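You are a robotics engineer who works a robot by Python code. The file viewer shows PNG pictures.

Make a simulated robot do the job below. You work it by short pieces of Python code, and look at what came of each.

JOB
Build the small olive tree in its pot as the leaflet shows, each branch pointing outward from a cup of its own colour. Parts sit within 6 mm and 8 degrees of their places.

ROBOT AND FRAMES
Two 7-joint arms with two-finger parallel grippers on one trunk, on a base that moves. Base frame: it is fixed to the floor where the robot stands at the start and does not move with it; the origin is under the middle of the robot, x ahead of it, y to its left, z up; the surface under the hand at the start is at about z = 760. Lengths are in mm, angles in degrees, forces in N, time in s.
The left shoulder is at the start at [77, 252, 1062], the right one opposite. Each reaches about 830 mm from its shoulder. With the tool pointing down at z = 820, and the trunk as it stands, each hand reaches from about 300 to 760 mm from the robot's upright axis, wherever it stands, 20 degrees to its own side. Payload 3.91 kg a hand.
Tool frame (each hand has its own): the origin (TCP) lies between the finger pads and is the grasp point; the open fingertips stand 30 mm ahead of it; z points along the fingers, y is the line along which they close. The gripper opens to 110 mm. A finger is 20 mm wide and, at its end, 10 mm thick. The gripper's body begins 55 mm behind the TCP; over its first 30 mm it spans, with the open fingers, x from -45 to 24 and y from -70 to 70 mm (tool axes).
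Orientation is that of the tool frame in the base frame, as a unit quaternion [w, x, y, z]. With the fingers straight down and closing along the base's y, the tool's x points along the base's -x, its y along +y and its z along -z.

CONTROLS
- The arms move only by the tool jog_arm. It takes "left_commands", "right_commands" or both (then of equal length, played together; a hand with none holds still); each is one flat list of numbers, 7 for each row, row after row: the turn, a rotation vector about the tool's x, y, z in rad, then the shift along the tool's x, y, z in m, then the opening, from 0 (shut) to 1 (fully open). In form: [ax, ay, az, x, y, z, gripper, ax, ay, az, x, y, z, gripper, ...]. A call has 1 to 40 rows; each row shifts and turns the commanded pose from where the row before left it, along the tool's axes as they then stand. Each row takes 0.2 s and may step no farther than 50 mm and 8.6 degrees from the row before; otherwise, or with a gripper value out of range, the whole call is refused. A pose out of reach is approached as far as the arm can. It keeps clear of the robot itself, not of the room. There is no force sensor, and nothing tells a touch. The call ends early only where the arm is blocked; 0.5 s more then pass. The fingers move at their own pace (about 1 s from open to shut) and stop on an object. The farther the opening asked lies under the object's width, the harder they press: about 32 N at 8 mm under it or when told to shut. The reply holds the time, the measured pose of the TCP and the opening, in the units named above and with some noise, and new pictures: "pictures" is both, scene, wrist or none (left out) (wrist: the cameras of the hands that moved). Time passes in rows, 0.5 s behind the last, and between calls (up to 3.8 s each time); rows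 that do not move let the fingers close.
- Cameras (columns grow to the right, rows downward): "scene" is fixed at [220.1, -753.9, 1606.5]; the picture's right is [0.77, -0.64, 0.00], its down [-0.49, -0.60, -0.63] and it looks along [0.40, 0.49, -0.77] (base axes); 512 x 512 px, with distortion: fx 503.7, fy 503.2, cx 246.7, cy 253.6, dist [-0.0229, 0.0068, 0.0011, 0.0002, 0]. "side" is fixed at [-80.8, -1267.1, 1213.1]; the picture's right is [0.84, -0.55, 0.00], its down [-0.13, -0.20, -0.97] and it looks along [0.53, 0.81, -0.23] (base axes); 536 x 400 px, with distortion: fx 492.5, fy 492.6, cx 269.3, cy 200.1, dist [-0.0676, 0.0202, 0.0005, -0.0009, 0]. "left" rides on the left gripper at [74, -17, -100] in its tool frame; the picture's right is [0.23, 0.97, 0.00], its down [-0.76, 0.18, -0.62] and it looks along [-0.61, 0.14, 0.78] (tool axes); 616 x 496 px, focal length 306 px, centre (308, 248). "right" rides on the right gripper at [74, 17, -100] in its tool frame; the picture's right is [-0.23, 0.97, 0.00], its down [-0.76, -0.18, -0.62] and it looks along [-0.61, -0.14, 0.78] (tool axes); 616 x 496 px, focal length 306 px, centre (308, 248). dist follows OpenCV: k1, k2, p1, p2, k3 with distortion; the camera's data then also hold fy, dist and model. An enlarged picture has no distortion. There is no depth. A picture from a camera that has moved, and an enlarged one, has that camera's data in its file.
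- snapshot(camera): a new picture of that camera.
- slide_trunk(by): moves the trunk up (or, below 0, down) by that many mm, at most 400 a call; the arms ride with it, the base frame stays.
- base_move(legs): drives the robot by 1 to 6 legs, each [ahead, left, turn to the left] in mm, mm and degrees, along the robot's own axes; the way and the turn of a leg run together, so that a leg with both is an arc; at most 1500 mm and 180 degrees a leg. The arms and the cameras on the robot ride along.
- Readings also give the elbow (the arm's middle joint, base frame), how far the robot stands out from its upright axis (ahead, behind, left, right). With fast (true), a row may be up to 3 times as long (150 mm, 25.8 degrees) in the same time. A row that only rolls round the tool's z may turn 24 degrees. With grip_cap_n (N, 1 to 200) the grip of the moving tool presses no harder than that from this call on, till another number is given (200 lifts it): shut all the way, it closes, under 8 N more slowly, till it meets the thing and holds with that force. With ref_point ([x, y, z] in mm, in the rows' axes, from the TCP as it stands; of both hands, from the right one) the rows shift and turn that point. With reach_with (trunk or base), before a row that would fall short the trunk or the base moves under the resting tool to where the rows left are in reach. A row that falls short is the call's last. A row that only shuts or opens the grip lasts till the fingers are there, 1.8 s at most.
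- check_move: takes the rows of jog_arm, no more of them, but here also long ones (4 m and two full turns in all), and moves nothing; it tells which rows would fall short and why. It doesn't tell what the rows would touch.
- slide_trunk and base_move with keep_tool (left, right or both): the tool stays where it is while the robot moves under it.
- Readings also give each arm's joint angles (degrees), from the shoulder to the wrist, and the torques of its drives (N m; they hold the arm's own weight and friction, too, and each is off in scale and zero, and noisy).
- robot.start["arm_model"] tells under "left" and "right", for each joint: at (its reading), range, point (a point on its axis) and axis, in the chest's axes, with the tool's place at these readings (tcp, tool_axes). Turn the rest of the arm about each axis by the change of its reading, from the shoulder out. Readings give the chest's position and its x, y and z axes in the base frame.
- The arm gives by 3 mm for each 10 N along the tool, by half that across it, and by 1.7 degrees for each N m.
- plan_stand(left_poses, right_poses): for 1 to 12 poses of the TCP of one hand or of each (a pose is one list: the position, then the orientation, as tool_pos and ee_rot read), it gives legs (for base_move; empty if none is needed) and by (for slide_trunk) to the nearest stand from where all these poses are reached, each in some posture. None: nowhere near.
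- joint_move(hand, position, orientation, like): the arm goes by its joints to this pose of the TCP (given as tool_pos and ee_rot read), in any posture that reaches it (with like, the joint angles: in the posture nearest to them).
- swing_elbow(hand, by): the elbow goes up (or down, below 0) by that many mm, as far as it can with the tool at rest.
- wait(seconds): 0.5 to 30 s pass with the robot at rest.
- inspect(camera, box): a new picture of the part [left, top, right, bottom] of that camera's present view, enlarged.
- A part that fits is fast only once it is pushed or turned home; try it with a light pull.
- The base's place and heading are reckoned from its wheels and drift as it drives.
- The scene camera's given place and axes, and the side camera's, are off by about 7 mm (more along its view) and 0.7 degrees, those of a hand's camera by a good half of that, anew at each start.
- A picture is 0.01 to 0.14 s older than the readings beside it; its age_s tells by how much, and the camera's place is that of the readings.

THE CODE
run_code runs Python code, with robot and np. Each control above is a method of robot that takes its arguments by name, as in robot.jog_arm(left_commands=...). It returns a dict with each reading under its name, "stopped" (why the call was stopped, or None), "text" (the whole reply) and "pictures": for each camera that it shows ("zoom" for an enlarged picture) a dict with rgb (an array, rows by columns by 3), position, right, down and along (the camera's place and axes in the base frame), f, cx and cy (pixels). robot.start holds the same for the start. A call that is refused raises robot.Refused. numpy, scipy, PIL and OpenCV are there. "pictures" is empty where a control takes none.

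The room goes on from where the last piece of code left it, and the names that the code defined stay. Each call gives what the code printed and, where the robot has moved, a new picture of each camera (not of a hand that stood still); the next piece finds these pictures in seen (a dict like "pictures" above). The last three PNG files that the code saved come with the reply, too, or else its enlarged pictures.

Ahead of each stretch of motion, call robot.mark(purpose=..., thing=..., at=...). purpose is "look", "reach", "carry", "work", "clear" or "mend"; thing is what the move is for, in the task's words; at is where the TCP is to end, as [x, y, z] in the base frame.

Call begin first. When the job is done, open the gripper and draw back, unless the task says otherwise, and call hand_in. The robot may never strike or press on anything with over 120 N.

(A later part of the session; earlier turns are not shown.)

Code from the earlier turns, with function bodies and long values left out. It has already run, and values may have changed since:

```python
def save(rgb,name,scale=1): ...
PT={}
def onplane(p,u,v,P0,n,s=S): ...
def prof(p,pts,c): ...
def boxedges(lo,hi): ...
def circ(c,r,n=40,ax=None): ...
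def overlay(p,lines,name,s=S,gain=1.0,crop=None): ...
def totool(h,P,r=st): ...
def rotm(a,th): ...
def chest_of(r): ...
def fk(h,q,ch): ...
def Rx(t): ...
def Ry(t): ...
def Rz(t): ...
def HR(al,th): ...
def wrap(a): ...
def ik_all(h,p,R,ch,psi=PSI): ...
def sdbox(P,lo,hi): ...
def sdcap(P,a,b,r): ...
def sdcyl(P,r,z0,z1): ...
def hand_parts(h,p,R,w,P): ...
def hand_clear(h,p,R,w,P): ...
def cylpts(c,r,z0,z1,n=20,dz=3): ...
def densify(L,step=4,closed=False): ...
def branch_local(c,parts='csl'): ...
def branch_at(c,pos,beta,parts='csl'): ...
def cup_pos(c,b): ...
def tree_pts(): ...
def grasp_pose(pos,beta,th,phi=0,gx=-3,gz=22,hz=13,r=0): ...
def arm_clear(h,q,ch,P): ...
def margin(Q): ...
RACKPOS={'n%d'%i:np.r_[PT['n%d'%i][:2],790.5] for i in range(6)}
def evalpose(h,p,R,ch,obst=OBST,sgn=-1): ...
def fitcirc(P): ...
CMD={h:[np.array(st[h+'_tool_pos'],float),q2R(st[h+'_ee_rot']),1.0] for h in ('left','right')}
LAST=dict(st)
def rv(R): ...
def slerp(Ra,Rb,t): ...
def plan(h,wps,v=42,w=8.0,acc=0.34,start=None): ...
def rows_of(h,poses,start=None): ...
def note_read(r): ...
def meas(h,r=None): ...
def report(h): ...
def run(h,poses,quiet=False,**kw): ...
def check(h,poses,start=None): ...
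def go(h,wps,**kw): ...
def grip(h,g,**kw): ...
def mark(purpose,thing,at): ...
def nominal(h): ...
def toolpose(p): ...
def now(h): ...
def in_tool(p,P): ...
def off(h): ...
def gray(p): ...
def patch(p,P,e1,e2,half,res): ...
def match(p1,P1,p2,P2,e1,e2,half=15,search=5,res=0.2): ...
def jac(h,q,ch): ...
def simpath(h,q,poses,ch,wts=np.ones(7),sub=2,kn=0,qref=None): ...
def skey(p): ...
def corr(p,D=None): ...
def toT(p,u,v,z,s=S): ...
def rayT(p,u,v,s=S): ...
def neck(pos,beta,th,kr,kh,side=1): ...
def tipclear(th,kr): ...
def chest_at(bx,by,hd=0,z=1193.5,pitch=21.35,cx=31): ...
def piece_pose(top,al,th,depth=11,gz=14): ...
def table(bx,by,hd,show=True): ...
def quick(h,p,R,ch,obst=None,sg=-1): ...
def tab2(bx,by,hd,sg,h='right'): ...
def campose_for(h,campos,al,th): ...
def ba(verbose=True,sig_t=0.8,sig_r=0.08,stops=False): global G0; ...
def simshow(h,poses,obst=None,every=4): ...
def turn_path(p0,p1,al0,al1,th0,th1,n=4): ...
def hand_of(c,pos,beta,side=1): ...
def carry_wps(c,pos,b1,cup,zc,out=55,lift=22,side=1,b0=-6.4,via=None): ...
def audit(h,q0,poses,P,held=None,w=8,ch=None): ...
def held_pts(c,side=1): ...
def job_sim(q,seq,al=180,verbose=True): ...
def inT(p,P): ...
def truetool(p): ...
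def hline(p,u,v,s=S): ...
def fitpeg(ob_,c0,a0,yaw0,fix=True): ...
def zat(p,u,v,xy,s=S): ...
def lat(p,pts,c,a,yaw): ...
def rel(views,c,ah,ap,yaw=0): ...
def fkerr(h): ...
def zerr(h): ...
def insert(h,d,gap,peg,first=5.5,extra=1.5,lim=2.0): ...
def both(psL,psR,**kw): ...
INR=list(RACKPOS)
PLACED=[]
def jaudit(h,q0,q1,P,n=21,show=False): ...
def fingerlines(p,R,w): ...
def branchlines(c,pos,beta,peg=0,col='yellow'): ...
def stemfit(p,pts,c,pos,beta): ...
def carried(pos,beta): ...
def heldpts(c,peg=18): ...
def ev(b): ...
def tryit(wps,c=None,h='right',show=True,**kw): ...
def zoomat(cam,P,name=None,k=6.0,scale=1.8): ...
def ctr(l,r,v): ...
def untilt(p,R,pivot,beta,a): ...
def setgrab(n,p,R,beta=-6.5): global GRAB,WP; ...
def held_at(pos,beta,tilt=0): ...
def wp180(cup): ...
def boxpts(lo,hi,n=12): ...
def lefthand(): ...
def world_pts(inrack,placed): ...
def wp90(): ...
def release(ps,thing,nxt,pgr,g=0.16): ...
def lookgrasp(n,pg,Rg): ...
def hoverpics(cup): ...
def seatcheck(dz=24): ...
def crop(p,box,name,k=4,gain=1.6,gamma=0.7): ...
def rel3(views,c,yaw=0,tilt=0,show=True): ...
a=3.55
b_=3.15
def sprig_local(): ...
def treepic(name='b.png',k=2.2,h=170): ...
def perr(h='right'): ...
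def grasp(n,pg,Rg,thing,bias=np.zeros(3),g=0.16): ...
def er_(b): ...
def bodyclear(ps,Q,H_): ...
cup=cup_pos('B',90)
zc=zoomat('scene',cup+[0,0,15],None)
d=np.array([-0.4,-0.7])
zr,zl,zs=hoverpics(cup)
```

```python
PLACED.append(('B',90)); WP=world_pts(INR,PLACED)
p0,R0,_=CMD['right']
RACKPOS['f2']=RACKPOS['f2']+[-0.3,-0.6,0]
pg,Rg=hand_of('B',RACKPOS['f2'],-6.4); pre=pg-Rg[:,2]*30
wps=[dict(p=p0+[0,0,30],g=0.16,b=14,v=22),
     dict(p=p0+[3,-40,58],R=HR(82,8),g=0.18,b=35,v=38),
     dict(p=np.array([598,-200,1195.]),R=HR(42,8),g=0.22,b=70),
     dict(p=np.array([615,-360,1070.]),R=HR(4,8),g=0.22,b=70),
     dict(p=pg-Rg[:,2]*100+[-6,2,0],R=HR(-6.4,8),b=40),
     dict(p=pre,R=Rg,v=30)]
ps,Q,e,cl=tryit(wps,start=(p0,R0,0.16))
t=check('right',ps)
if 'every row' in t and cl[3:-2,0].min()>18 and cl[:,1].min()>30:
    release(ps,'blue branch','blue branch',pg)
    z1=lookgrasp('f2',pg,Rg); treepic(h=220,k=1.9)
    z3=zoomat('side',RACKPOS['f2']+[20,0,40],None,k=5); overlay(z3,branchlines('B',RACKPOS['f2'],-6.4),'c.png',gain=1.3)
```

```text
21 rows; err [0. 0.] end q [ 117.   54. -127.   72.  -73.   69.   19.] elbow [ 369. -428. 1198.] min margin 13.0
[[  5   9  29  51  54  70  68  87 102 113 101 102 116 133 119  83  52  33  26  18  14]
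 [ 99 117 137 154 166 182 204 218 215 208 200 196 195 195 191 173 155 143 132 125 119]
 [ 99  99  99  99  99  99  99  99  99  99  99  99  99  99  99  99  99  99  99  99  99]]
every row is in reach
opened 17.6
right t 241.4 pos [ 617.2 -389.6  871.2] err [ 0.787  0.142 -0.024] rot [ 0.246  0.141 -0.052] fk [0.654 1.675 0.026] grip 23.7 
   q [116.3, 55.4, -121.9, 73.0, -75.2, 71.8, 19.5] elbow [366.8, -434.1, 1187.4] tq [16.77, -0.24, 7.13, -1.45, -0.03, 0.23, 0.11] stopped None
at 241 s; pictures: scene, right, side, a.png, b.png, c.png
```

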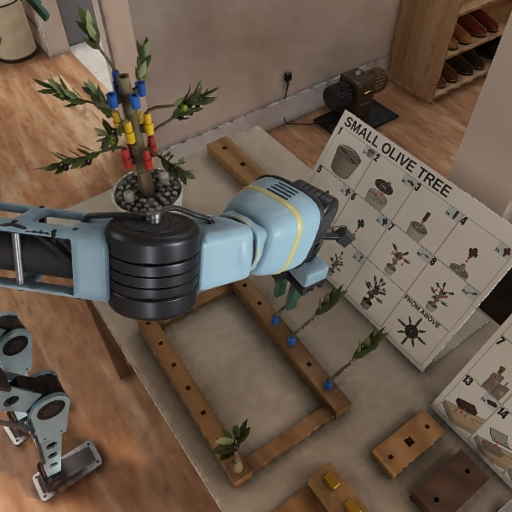

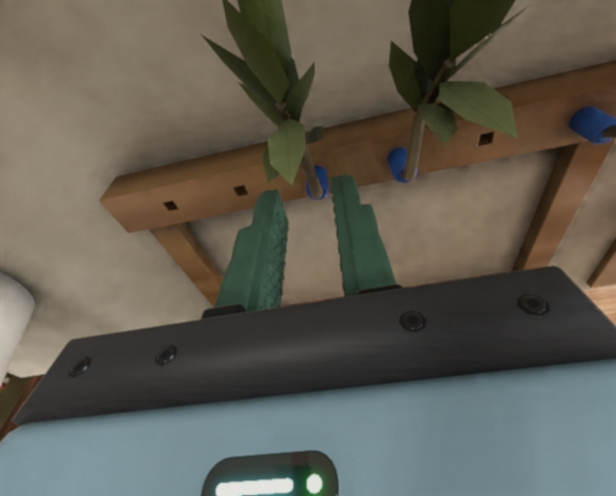

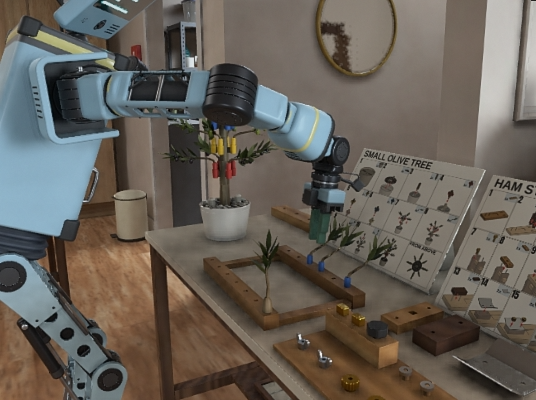

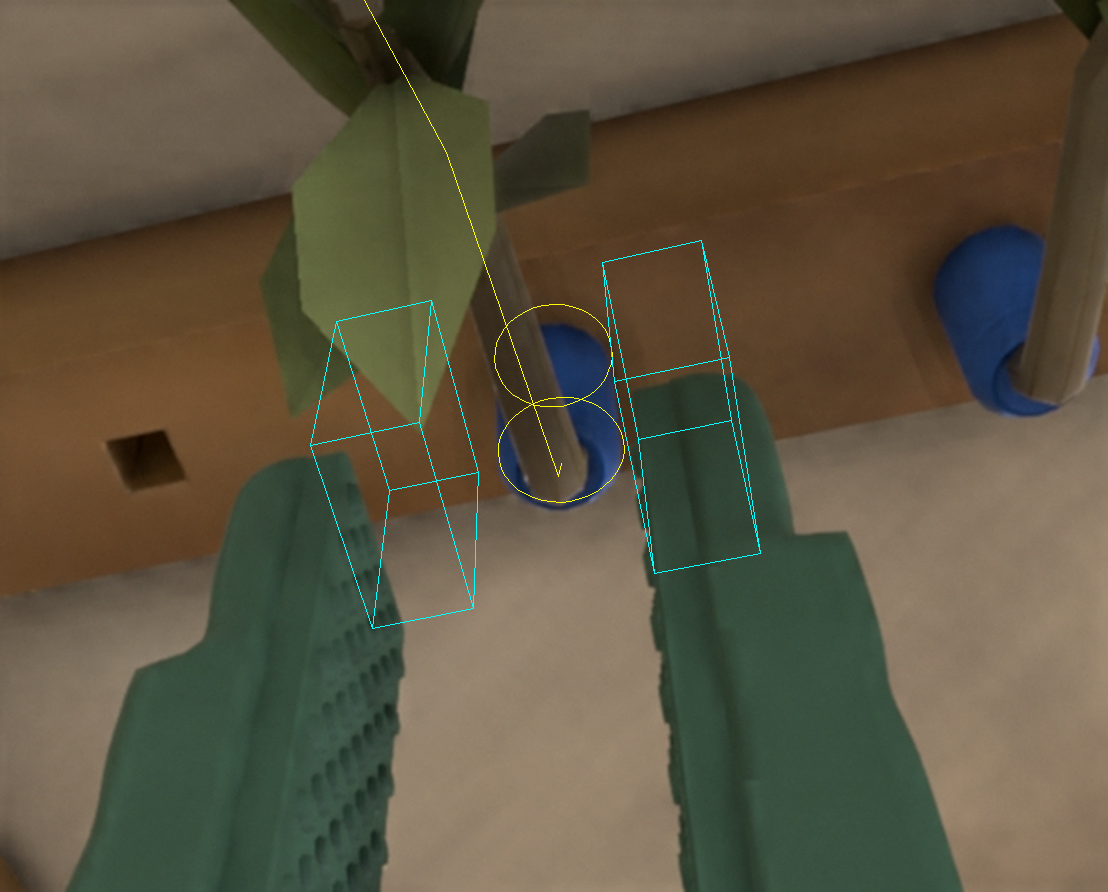

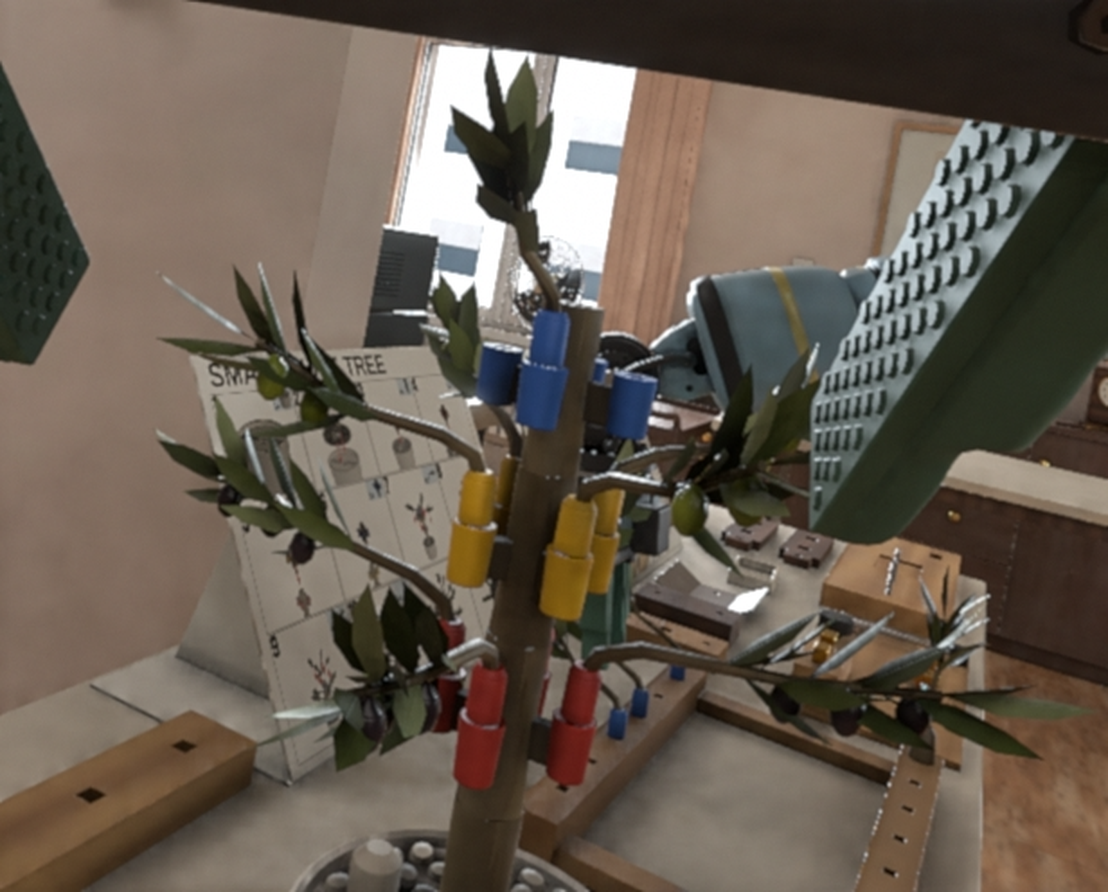

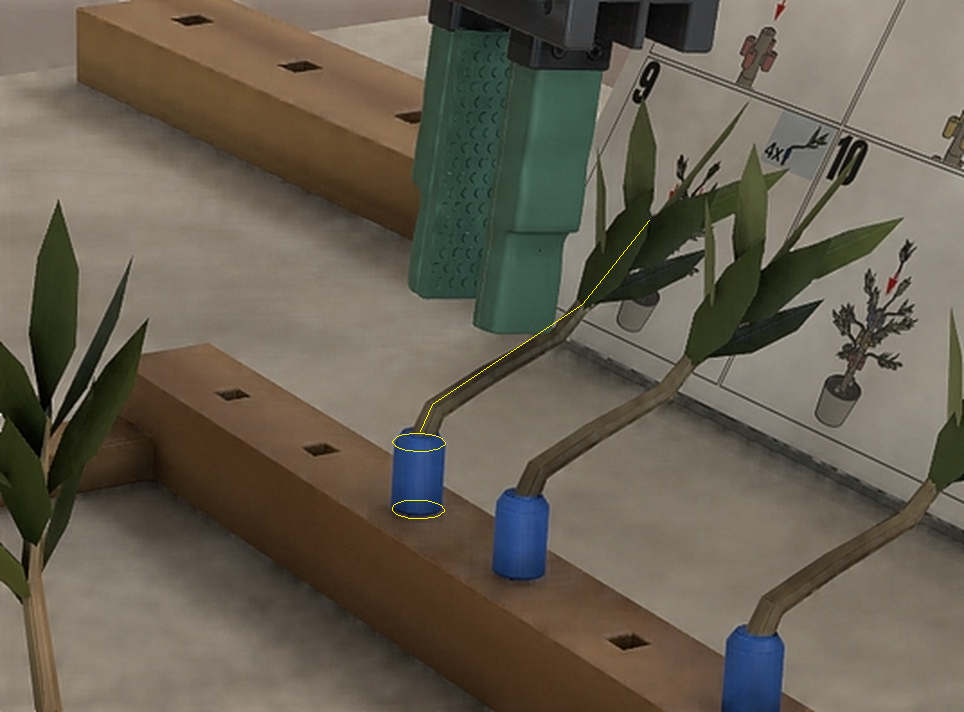

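```python
grasp('f2',pg+[-0.3,0,0.5],Rg,'blue branch',bias=np.array([-0.5,-0.7,0.3]))
pos=RACKPOS['f2']; cup=cup_pos('B',0); print(cup,PT['B0'])
wps=[dict(p=CMD['right'][0]+[0,0,25],b=3,v=18),
     dict(held_at(pos+[0,2,105],-6.5),b=40),
     dict(held_at([604,-300,1095],-5),b=70),
     dict(held_at([612,-150,1192],-3),b=60),
     dict(held_at([614,-18,1188],0,1),b=30),
     dict(held_at(cup+er_(0)*6+[0,0,48],0,1.5),b=12,v=28),
     dict(held_at(cup+er_(0)*2.4+[0,0,23.5],0,1.5),v=14)]
ps,Q,e,cl=tryit(wps,'B')
t=check('right',ps)
if 'every row' in t and cl[4:-5,2].min()>25 and cl[:,1].min()>30 and 4.4<LAST['right_grip_width']<6.8:
    mark('carry','blue branch',ps[-1][0]); run('right',ps)
    zr,zl,zs=hoverpics(cup); seatcheck()
```

```text
arrival error [ 0.64  0.   -0.17]
right t 243.3 pos [ 612.4 -389.2  841.5] err [ 0.936  0.776 -0.816] rot [ 0.246  0.141 -0.052] fk [ 1.256  0.655 -0.185] grip 5.1 
   q [112.6, 54.7, -121.8, 71.6, -75.5, 68.6, 19.0] elbow [368.5, -427.3, 1173.0] tq [16.67, -0.36, 6.89, -1.97, 0.08, 0.26, 0.11] stopped None
[ 602.203    2.967 1105.406] [ 601.813    2.851 1105.124]
21 rows; err [0. 0.] end q [ 141.   15. -106.   73.  -55.   95.   55.] elbow [ 442. -232. 1348.] min margin 9.0
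[[ 22  35  40  50  79 115 125 125 122 126 129 109  99  93  89  89  86  66  51  38  32]
 [ 98 115 128 141 157 174 184 195 208 220 227 222 216 209 201 192 183 174 156 144 137]
 [ 11  12  17  51  77 103 136 126 112 102 100 110  89  70  61  67  50  29  19  13   7]]
every row is in reach
right t 247.9 pos [ 621.     3.7 1182.4] err [1.006 0.737 0.256] rot [ 0.003 -0.077 -0.1  ] fk [1.149 0.596 0.95 ] grip 5.1 
   q [141.8, 14.9, -106.7, 73.0, -54.4, 95.4, 54.5] elbow [441.8, -232.7, 1348.3] tq [18.39, 1.75, 6.88, -3.82, 0.03, 0.17, 0.05] stopped None
[[ 33.  26.  23.]
 [137. 127. 116.]] [20. 22. 23.]
at 248 s; pictures: scene, right, side, a.png, b.png, c.png
```

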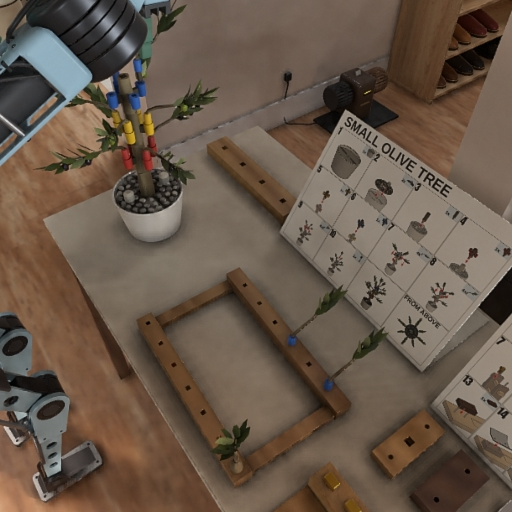

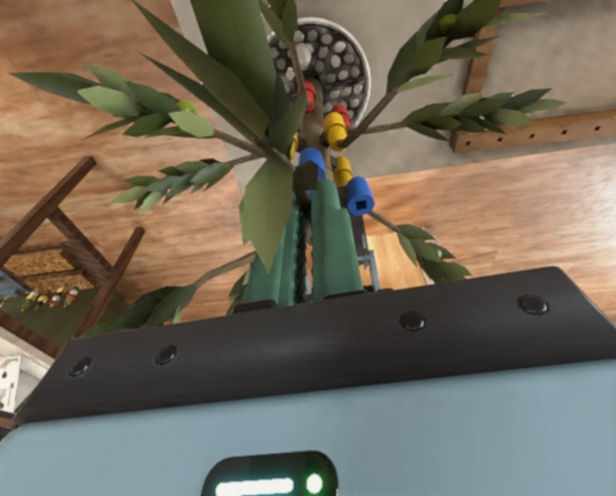

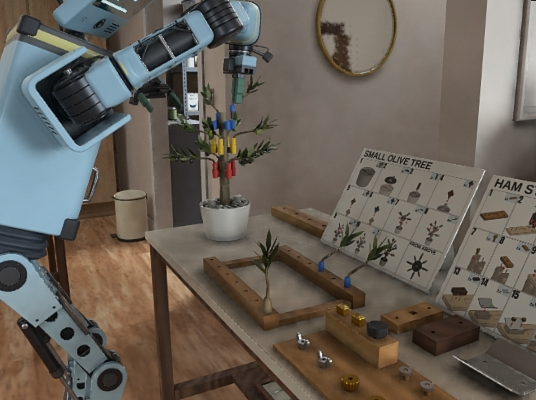

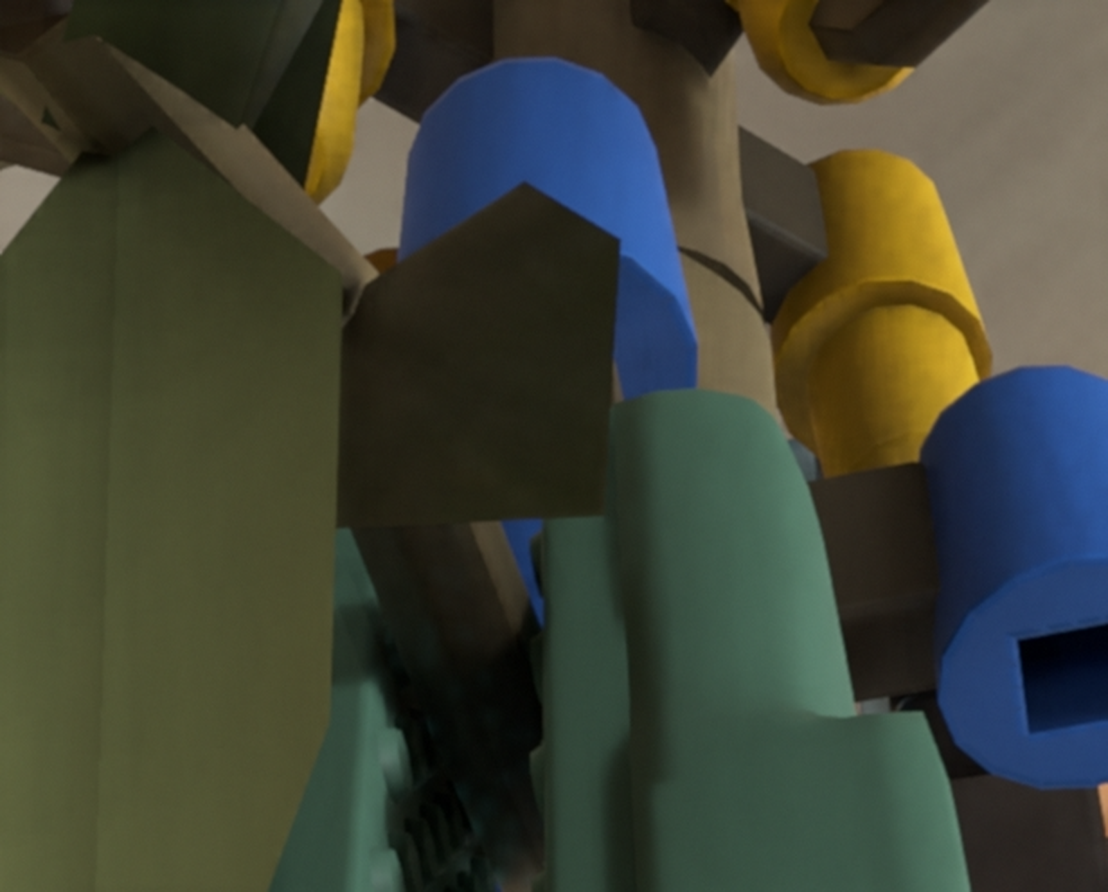

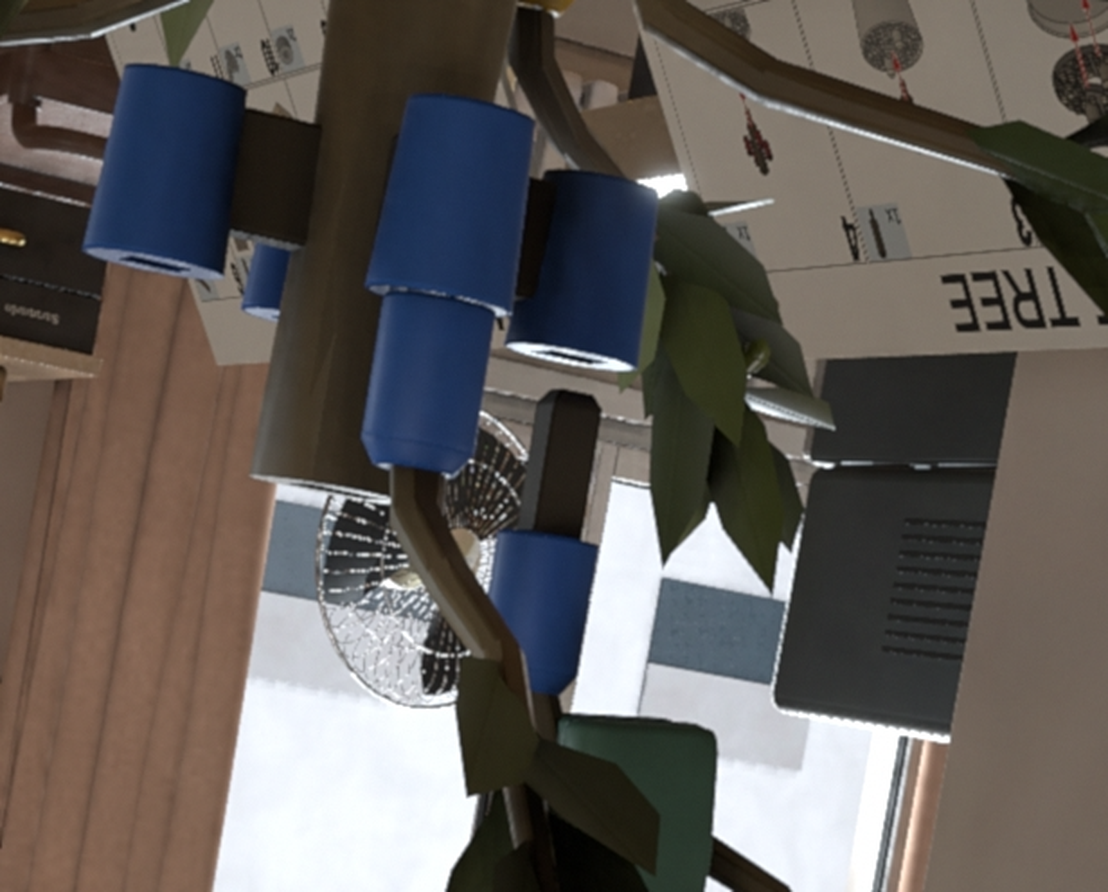

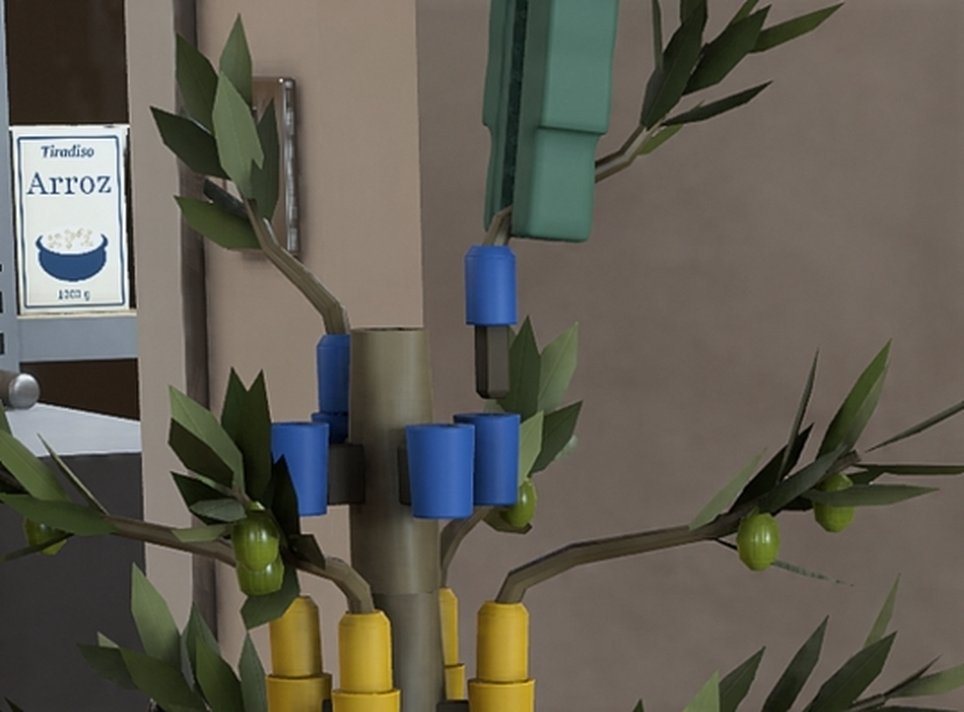

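```python
def bright(p,name): save((np.clip((p['rgb']/255.)**0.7*1.25,0,1)*255).astype(np.uint8),name,1.8)
zc=zoomat('scene',cup+[0,0,15],None); bright(zc,'a.png')
d,gap=rel3([(zl,[(571,357,(0,0,0))],[(569.5,None,(0,0,-17.5)),(None,539.5,(0,0,0))],1),
      (zs,[(487.7,415.5,(0,0,0))],[(None,323.5,(0,0,0)),(None,397,(0,0,-19.5)),(493.2,None,(0,0,-17.5))],1)],cup,0)
```

```text
d [ 1.44 -0.86] gap 24.63 res [-0.   -0.03  0.12 -0.15  0.01] sd [0.79 1.73 0.58]
at 248 s; pictures: a.png
```

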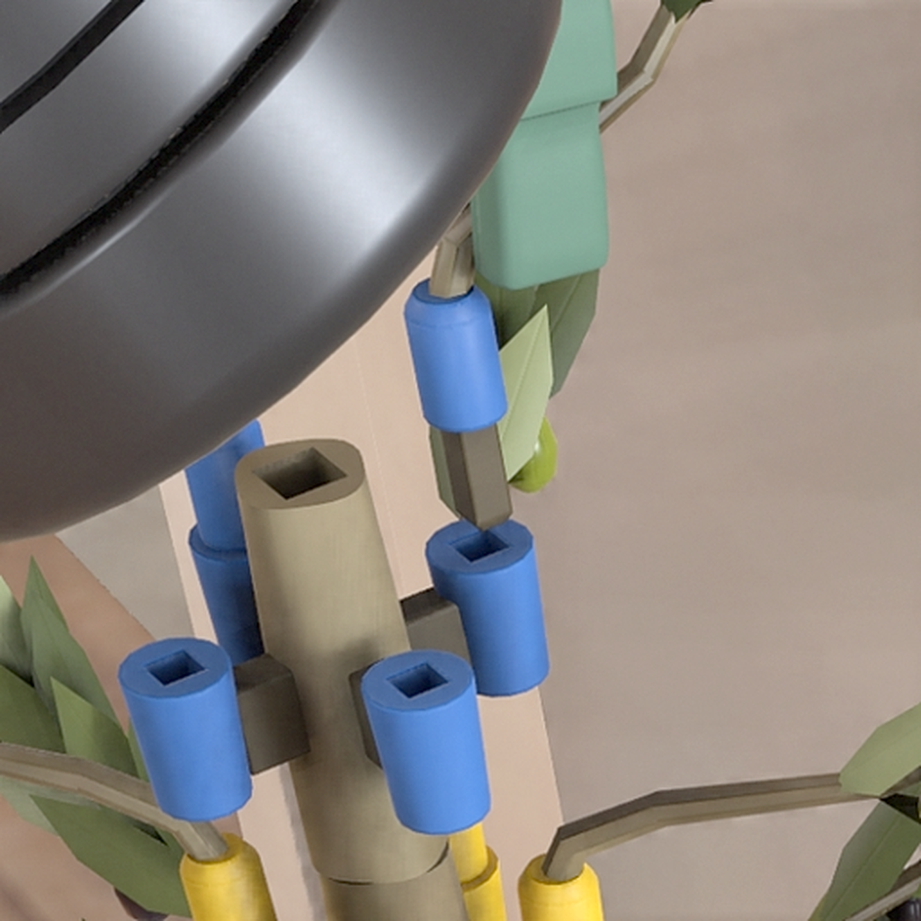

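```python
d,gap=rel3([(zl,[(571,357,(0,0,0))],[(569.5,None,(0,0,-17.5)),(None,539.5,(0,0,0))],1),
      (zc,[(449,543,(-a,a,0)),(471,561,(-a,-a,0)),(509,547,(a,-a,0)),(487,531,(a,a,0))],[(457,509,(-b_,b_,-18)),(477,524,(-b_,-b_,-18)),(512,511,(b_,-b_,-18)),(None,412,(0,0,0))],0.7),
      (zs,[(487.7,415.5,(0,0,0))],[(None,323.5,(0,0,0)),(None,397,(0,0,-19.5)),(493.2,None,(0,0,-17.5))],1)],cup,0)
if np.linalg.norm(d-[1.4,-0.9])<0.8:
    d=np.array([1.3,-1.0])
    mark('carry','blue branch',CMD['right'][0]+[-d[0],-d[1],-24.4])
    ok=insert('right',d,24.4,19.5,first=4.5,extra=0.0,lim=1.8)
    zr,zl,zs=hoverpics(cup)
```

```text
d [ 1.46 -1.23] gap 24.58 res [-0.1  -0.08  0.04 -0.04  0.03  0.02 -0.26 -0.01 -0.2   0.18 -0.08  0.19] sd [0.64 1.16 0.53]
right t 249.0 pos [ 618.5    2.9 1173.1] err [-0.194 -1.063  0.356] rot [ 0.003 -0.077 -0.1  ] fk [ 0.323 -0.064  0.785] grip 5.1 
   q [141.2, 15.4, -106.9, 74.6, -54.8, 94.2, 55.2] elbow [443.9, -232.4, 1344.4] tq [18.45, 1.58, 7.09, -3.51, 0.06, 0.19, 0.1] stopped None
lag -0.1
right t 250.2 pos [ 619.1    3.1 1157.6] err [ 0.406 -0.863 -0.144] rot [ 0.003 -0.077 -0.1  ] fk [ 1.103 -0.637  1.996] grip 5.1 
   q [140.2, 15.8, -107.4, 75.9, -55.7, 92.7, 55.8] elbow [447.8, -238.2, 1336.3] tq [18.68, 1.6, 7.31, -3.31, 0.1, 0.14, 0.08] stopped None
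lag at seat 0.68
at 250 s; pictures: scene, right, side, a.png, b.png, c.png
```

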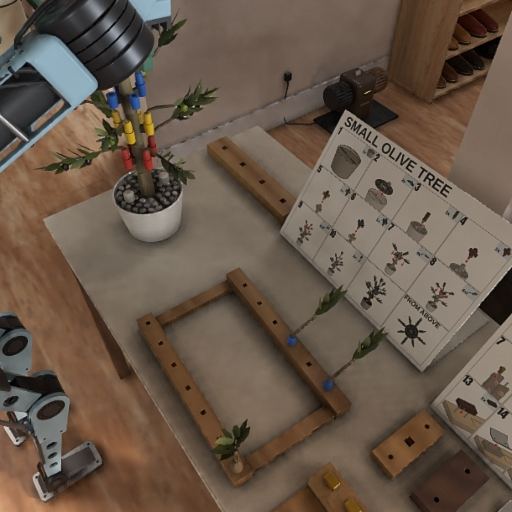

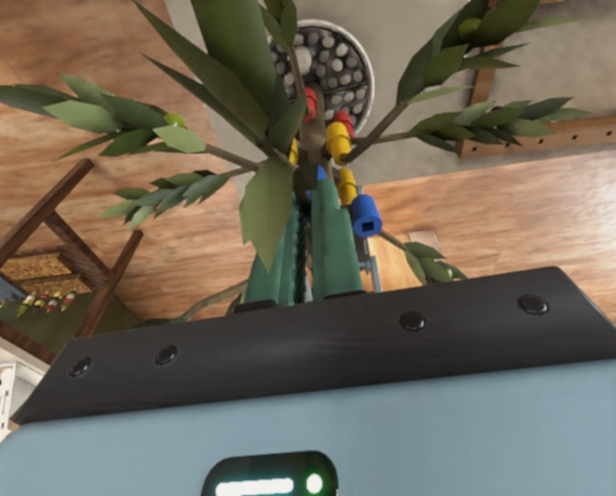

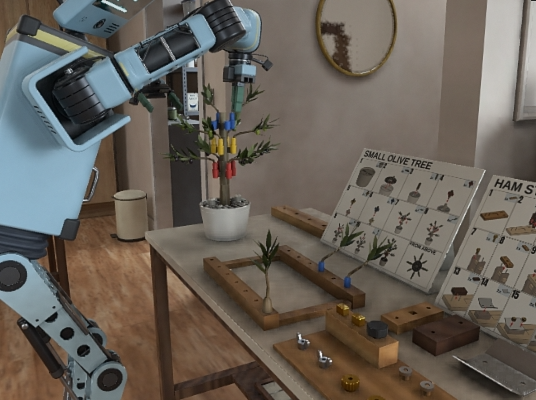

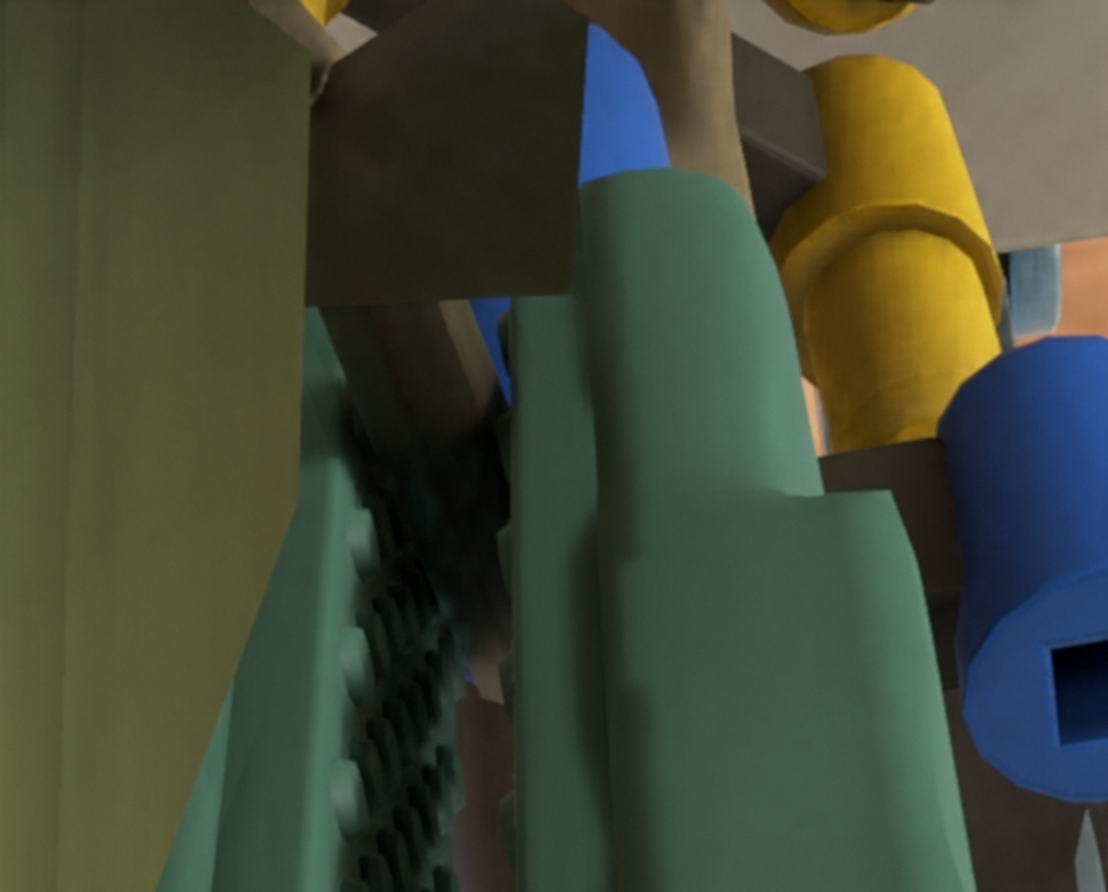

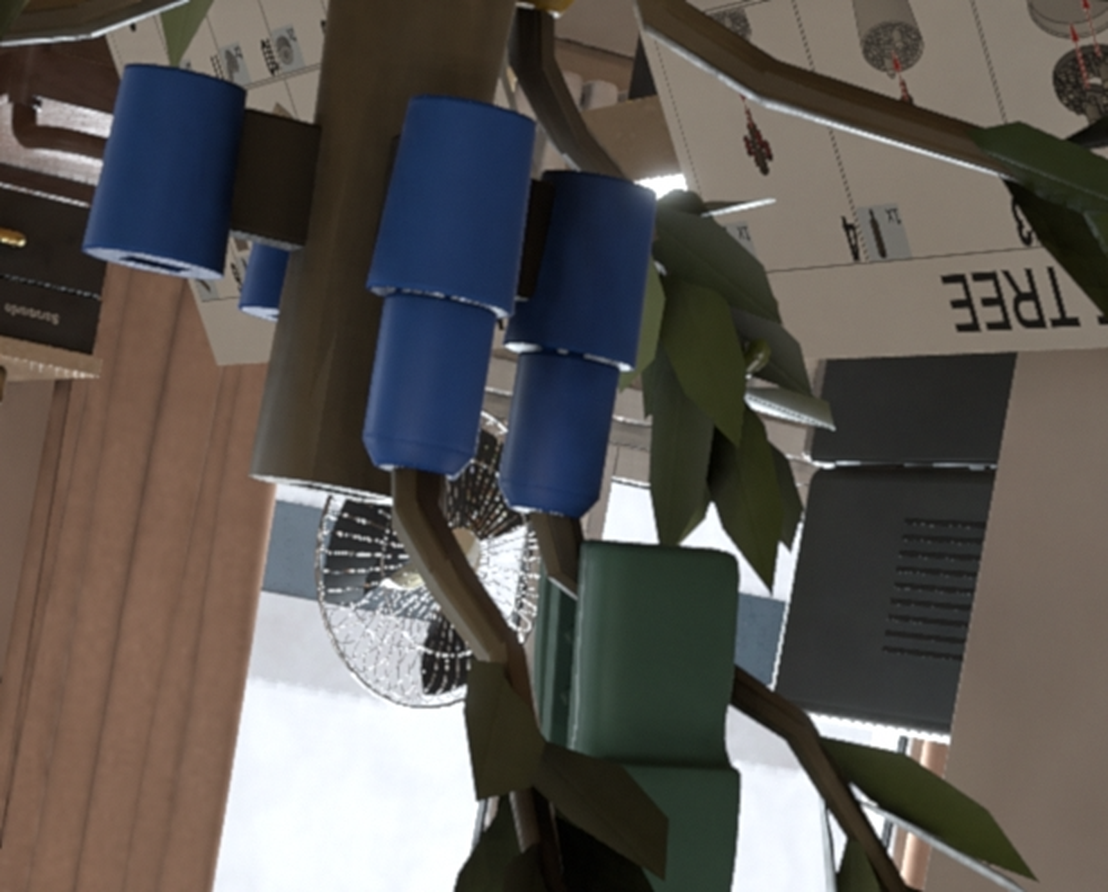

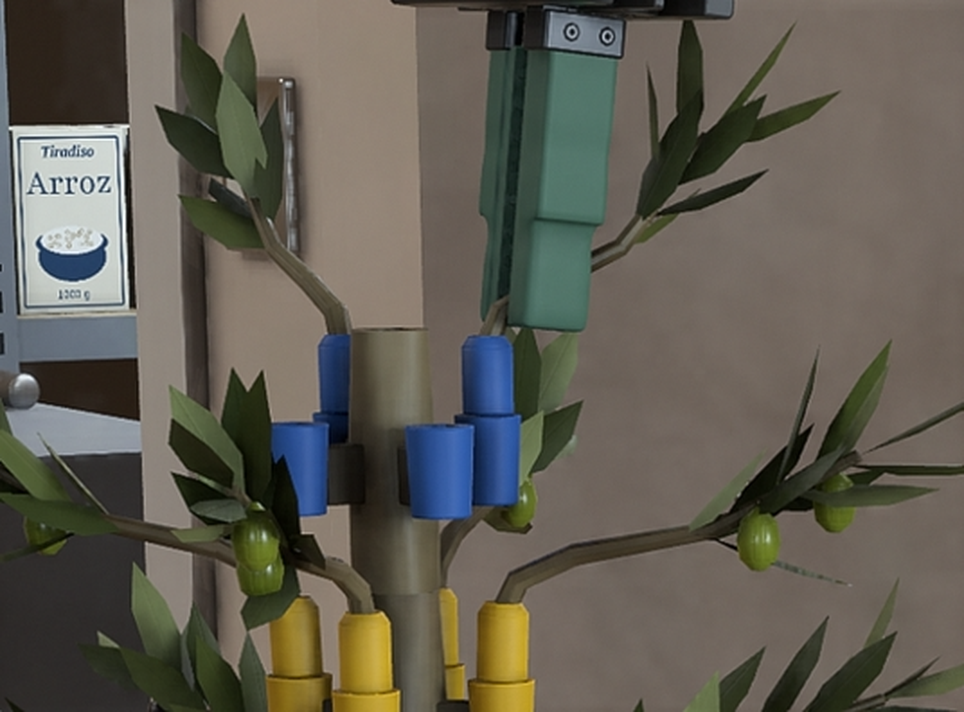

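```python
PLACED.append(('B',0)); WP=world_pts(INR,PLACED)
p0,R0,_=CMD['right']
RACKPOS['f5']=RACKPOS['f5']+[-0.4,-0.8,0]
pg,Rg=hand_of('B',RACKPOS['f5'],-6.4); pre=pg-Rg[:,2]*30
wps=[dict(p=p0+[0,0,30],g=0.16,b=14,v=22),
     dict(p=p0+[-6,-45,56],R=HR(-1,8),g=0.18,b=35,v=38),
     dict(p=np.array([606,-220,1195.]),R=HR(-3,8),g=0.22,b=70),
     dict(p=np.array([598,-490,1060.]),R=HR(-6,8),g=0.22,b=80),
     dict(p=pg-Rg[:,2]*100+[-6,4,0],R=HR(-6.4,8),b=40),
     dict(p=pre,R=Rg,v=30)]
ps,Q,e,cl=tryit(wps,start=(p0,R0,0.16))
t=check('right',ps)
if 'every row' in t and cl[3:-2,0].min()>18 and cl[:,1].min()>30:
    release(ps,'blue branch','blue branch',pg)
    z1=lookgrasp('f5',pg,Rg); treepic(h=220,k=1.9)
    z3=zoomat('side',RACKPOS['f5']+[20,0,40],None,k=5); overlay(z3,branchlines('B',RACKPOS['f5'],-6.4),'c.png',gain=1.3)
```

```text
22 rows; err [0. 0.] end q [ 108.   56. -120.   44.  -68.   75.  -10.] elbow [ 358. -436. 1167.] min margin 13.0
[[  5  10  24  44  66  64  80 103 127 128 139 160 188 172 149 122  87  55  33  26  18  14]
 [ 94 113 132 150 161 174 191 209 226 233 238 243 245 240 230 219 206 191 175 148 127 121]
 [ 99  99  99  99  99  99  99  99  99  99  99  99  99  99  99  99  99  99  99  99  99  99]]
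every row is in reach
opened 17.2
right t 255.6 pos [ 599.7 -545.5  871.7] err [ 1.013 -0.83   0.476] rot [0.484 0.013 0.16 ] fk [ 0.996  0.555 -1.142] grip 24.1 
   q [110.3, 56.8, -121.1, 44.0, -67.3, 75.7, -10.8] elbow [358.1, -435.7, 1166.4] tq [16.12, 0.45, 5.01, -2.88, 0.0, 0.22, 0.12] stopped None
at 256 s; pictures: scene, right, side, a.png, b.png, c.png
```

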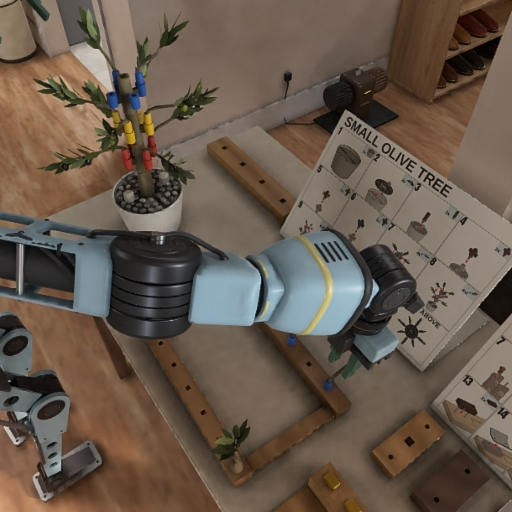

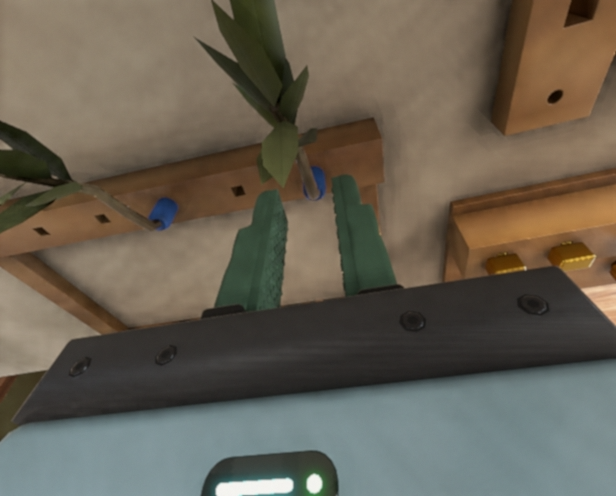

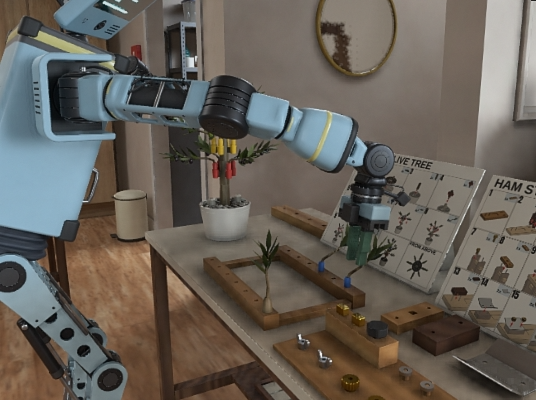

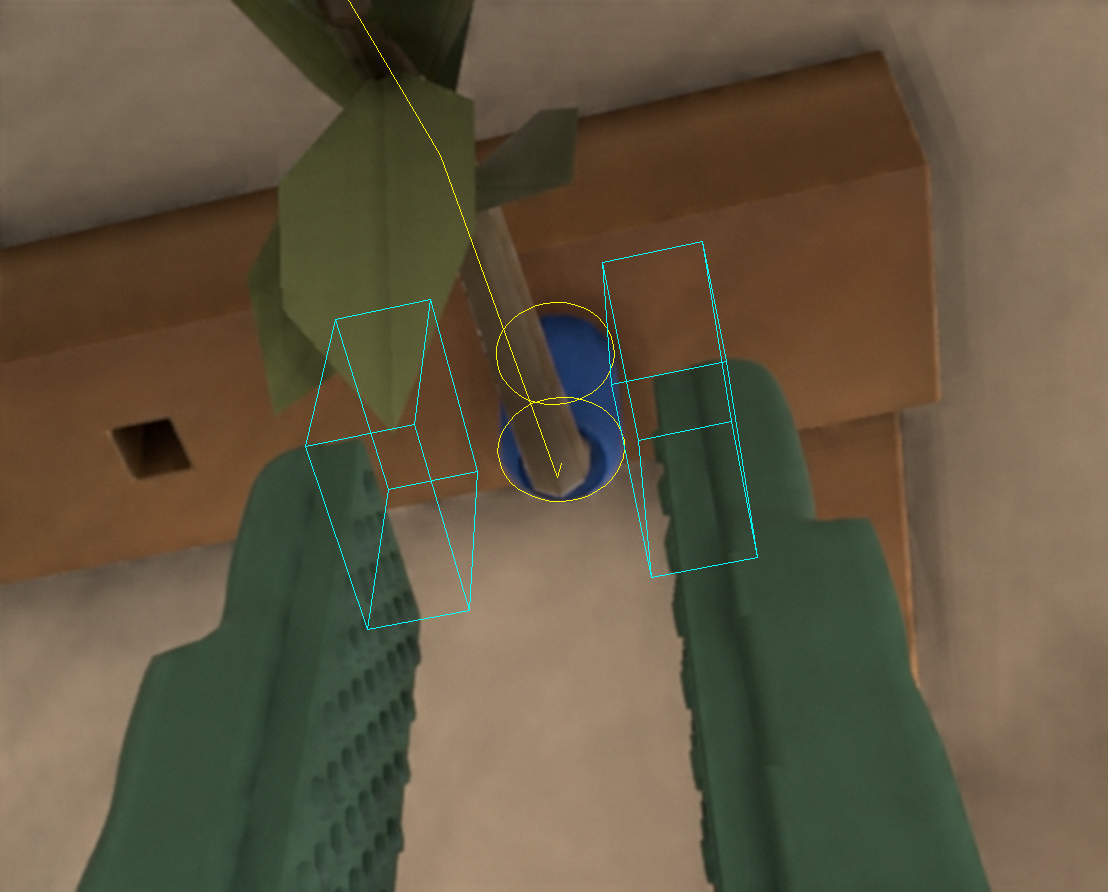

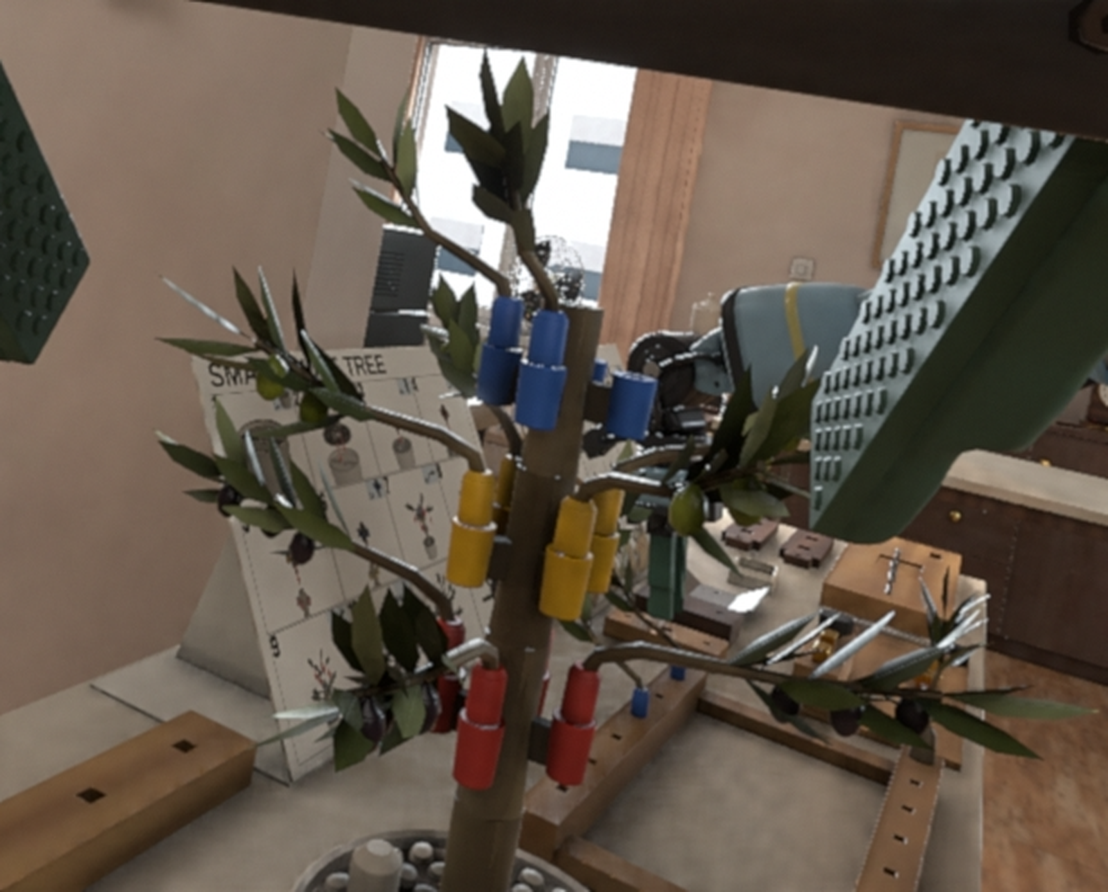

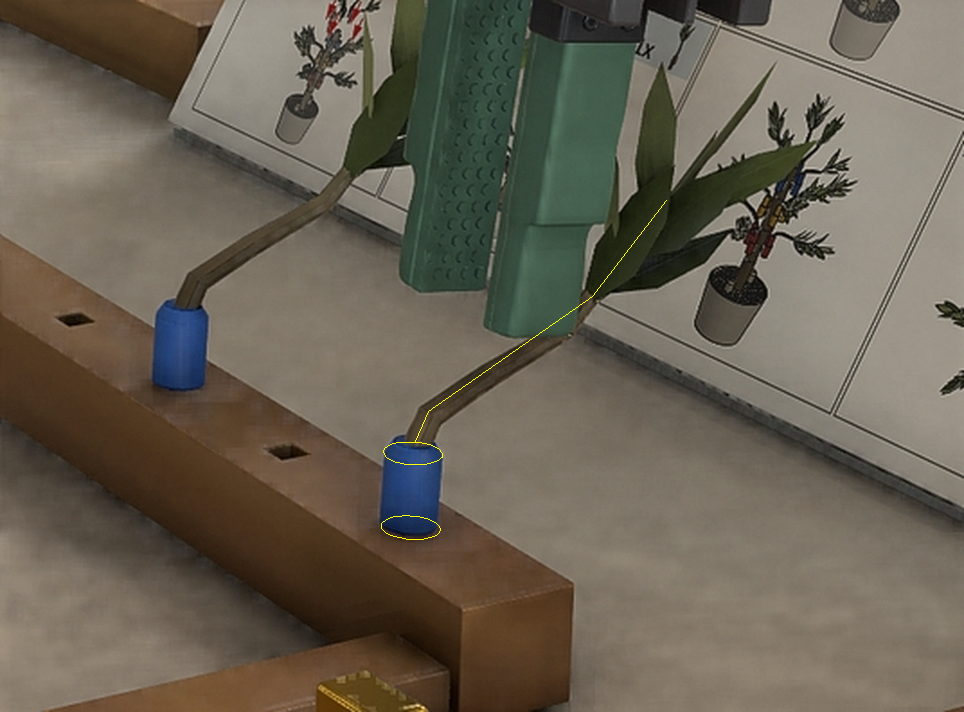

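```python
grasp('f5',pg+[-0.3,0,0.5],Rg,'blue branch',bias=np.array([-0.8,0,0.5]))
pos=RACKPOS['f5']; cup=cup_pos('B',180); print(cup,PT['B180'])
wps=[dict(p=CMD['right'][0]+[0.5,0,25],b=3,v=18),
     dict(held_at(pos+[-2,2,95],0),b=40),
     dict(held_at([555,-450,1040],58),b=70),
     dict(held_at([535,-290,1160],115),b=70),
     dict(held_at([532,-130,1196],162),b=60),
     dict(held_at([533,-16,1186],179,1),b=30),
     dict(held_at(cup+er_(180)*6+[0,0,48],180,1.5),b=12,v=28),
     dict(held_at(cup+er_(180)*2.0+[0,0,23.5],180,1.5),v=14)]
ps,Q,e,cl=tryit(wps,'B')
t=check('right',ps); bodyclear(ps,Q,heldpts('B'))
if 'every row' in t and cl[4:-5,2].min()>25 and cl[:,1].min()>30 and cl[3:,0].min()>20 and 4.4<LAST['right_grip_width']<6.8:
    mark('carry','blue branch',ps[-1][0]); run('right',ps)
    zr,zl,zs=hoverpics(cup); seatcheck()
```

```text
arrival error [-0.22  0.19 -0.83]
right t 257.6 pos [ 594.7 -544.8  840.8] err [ 1.262 -0.595 -1.716] rot [0.484 0.013 0.16 ] fk [ 0.021  0.552 -1.036] grip 5.6 
   q [106.3, 56.3, -120.4, 43.1, -66.4, 72.7, -11.3] elbow [358.1, -433.2, 1150.0] tq [15.86, 1.56, 5.11, -3.42, -0.04, 0.27, 0.09] stopped None
[ 544.203    2.967 1105.406] [ 544.099    2.316 1105.169]
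31 rows; err [0. 0.] end q [ 142.   26.  -96.  106.  -67.   89. -101.] elbow [ 420. -293. 1353.] min margin 9.0
[[ 43  55  70  82  88  99 112 125 141 159 178 200 204 192 181 172 167 165 159 142 126 113 102  94  90  89  86  67  52  39  33]
 [110 126 149 174 188 201 211 218 224 230 235 240 246 247 242 241 242 243 244 245 246 246 243 240 234 225 213 188 170 157 151]
 [ 65  65  63  75  85  96 102 113 125 140 155 165 157 155 156 149 140 133 127 122 121 105  89  75  62  67  49  31  21  13   6]]
every row is in reach
[[570 570 570 568 565 562 559 557 554 551 549 546 543 540 528 514 497 481 467 455 445 436 428 422 418 417 418 421 424 426 427]
 [243 241 238 231 226 221 215 208 201 194 188 181 175 170 164 160 156 153 151 149 147 146 145 143 144 147 149 154 159 162 164]]
right t 264.3 pos [ 527.2    1.6 1183.9] err [ 0.389 -1.371  1.756] rot [ 0.334 -0.037  0.034] fk [ 0.522 -1.853  2.018] grip 5.6 
   q [143.2, 26.6, -94.4, 106.0, -66.5, 90.4, -101.3] elbow [422.6, -296.3, 1343.5] tq [15.71, 0.94, 7.61, -3.65, -0.12, 0.08, 0.11] stopped None
[[ 33.  26.  23.]
 [151. 141. 130.]] [25. 27. 28.]
at 264 s; pictures: scene, right, side, a.png, b.png, c.png
```

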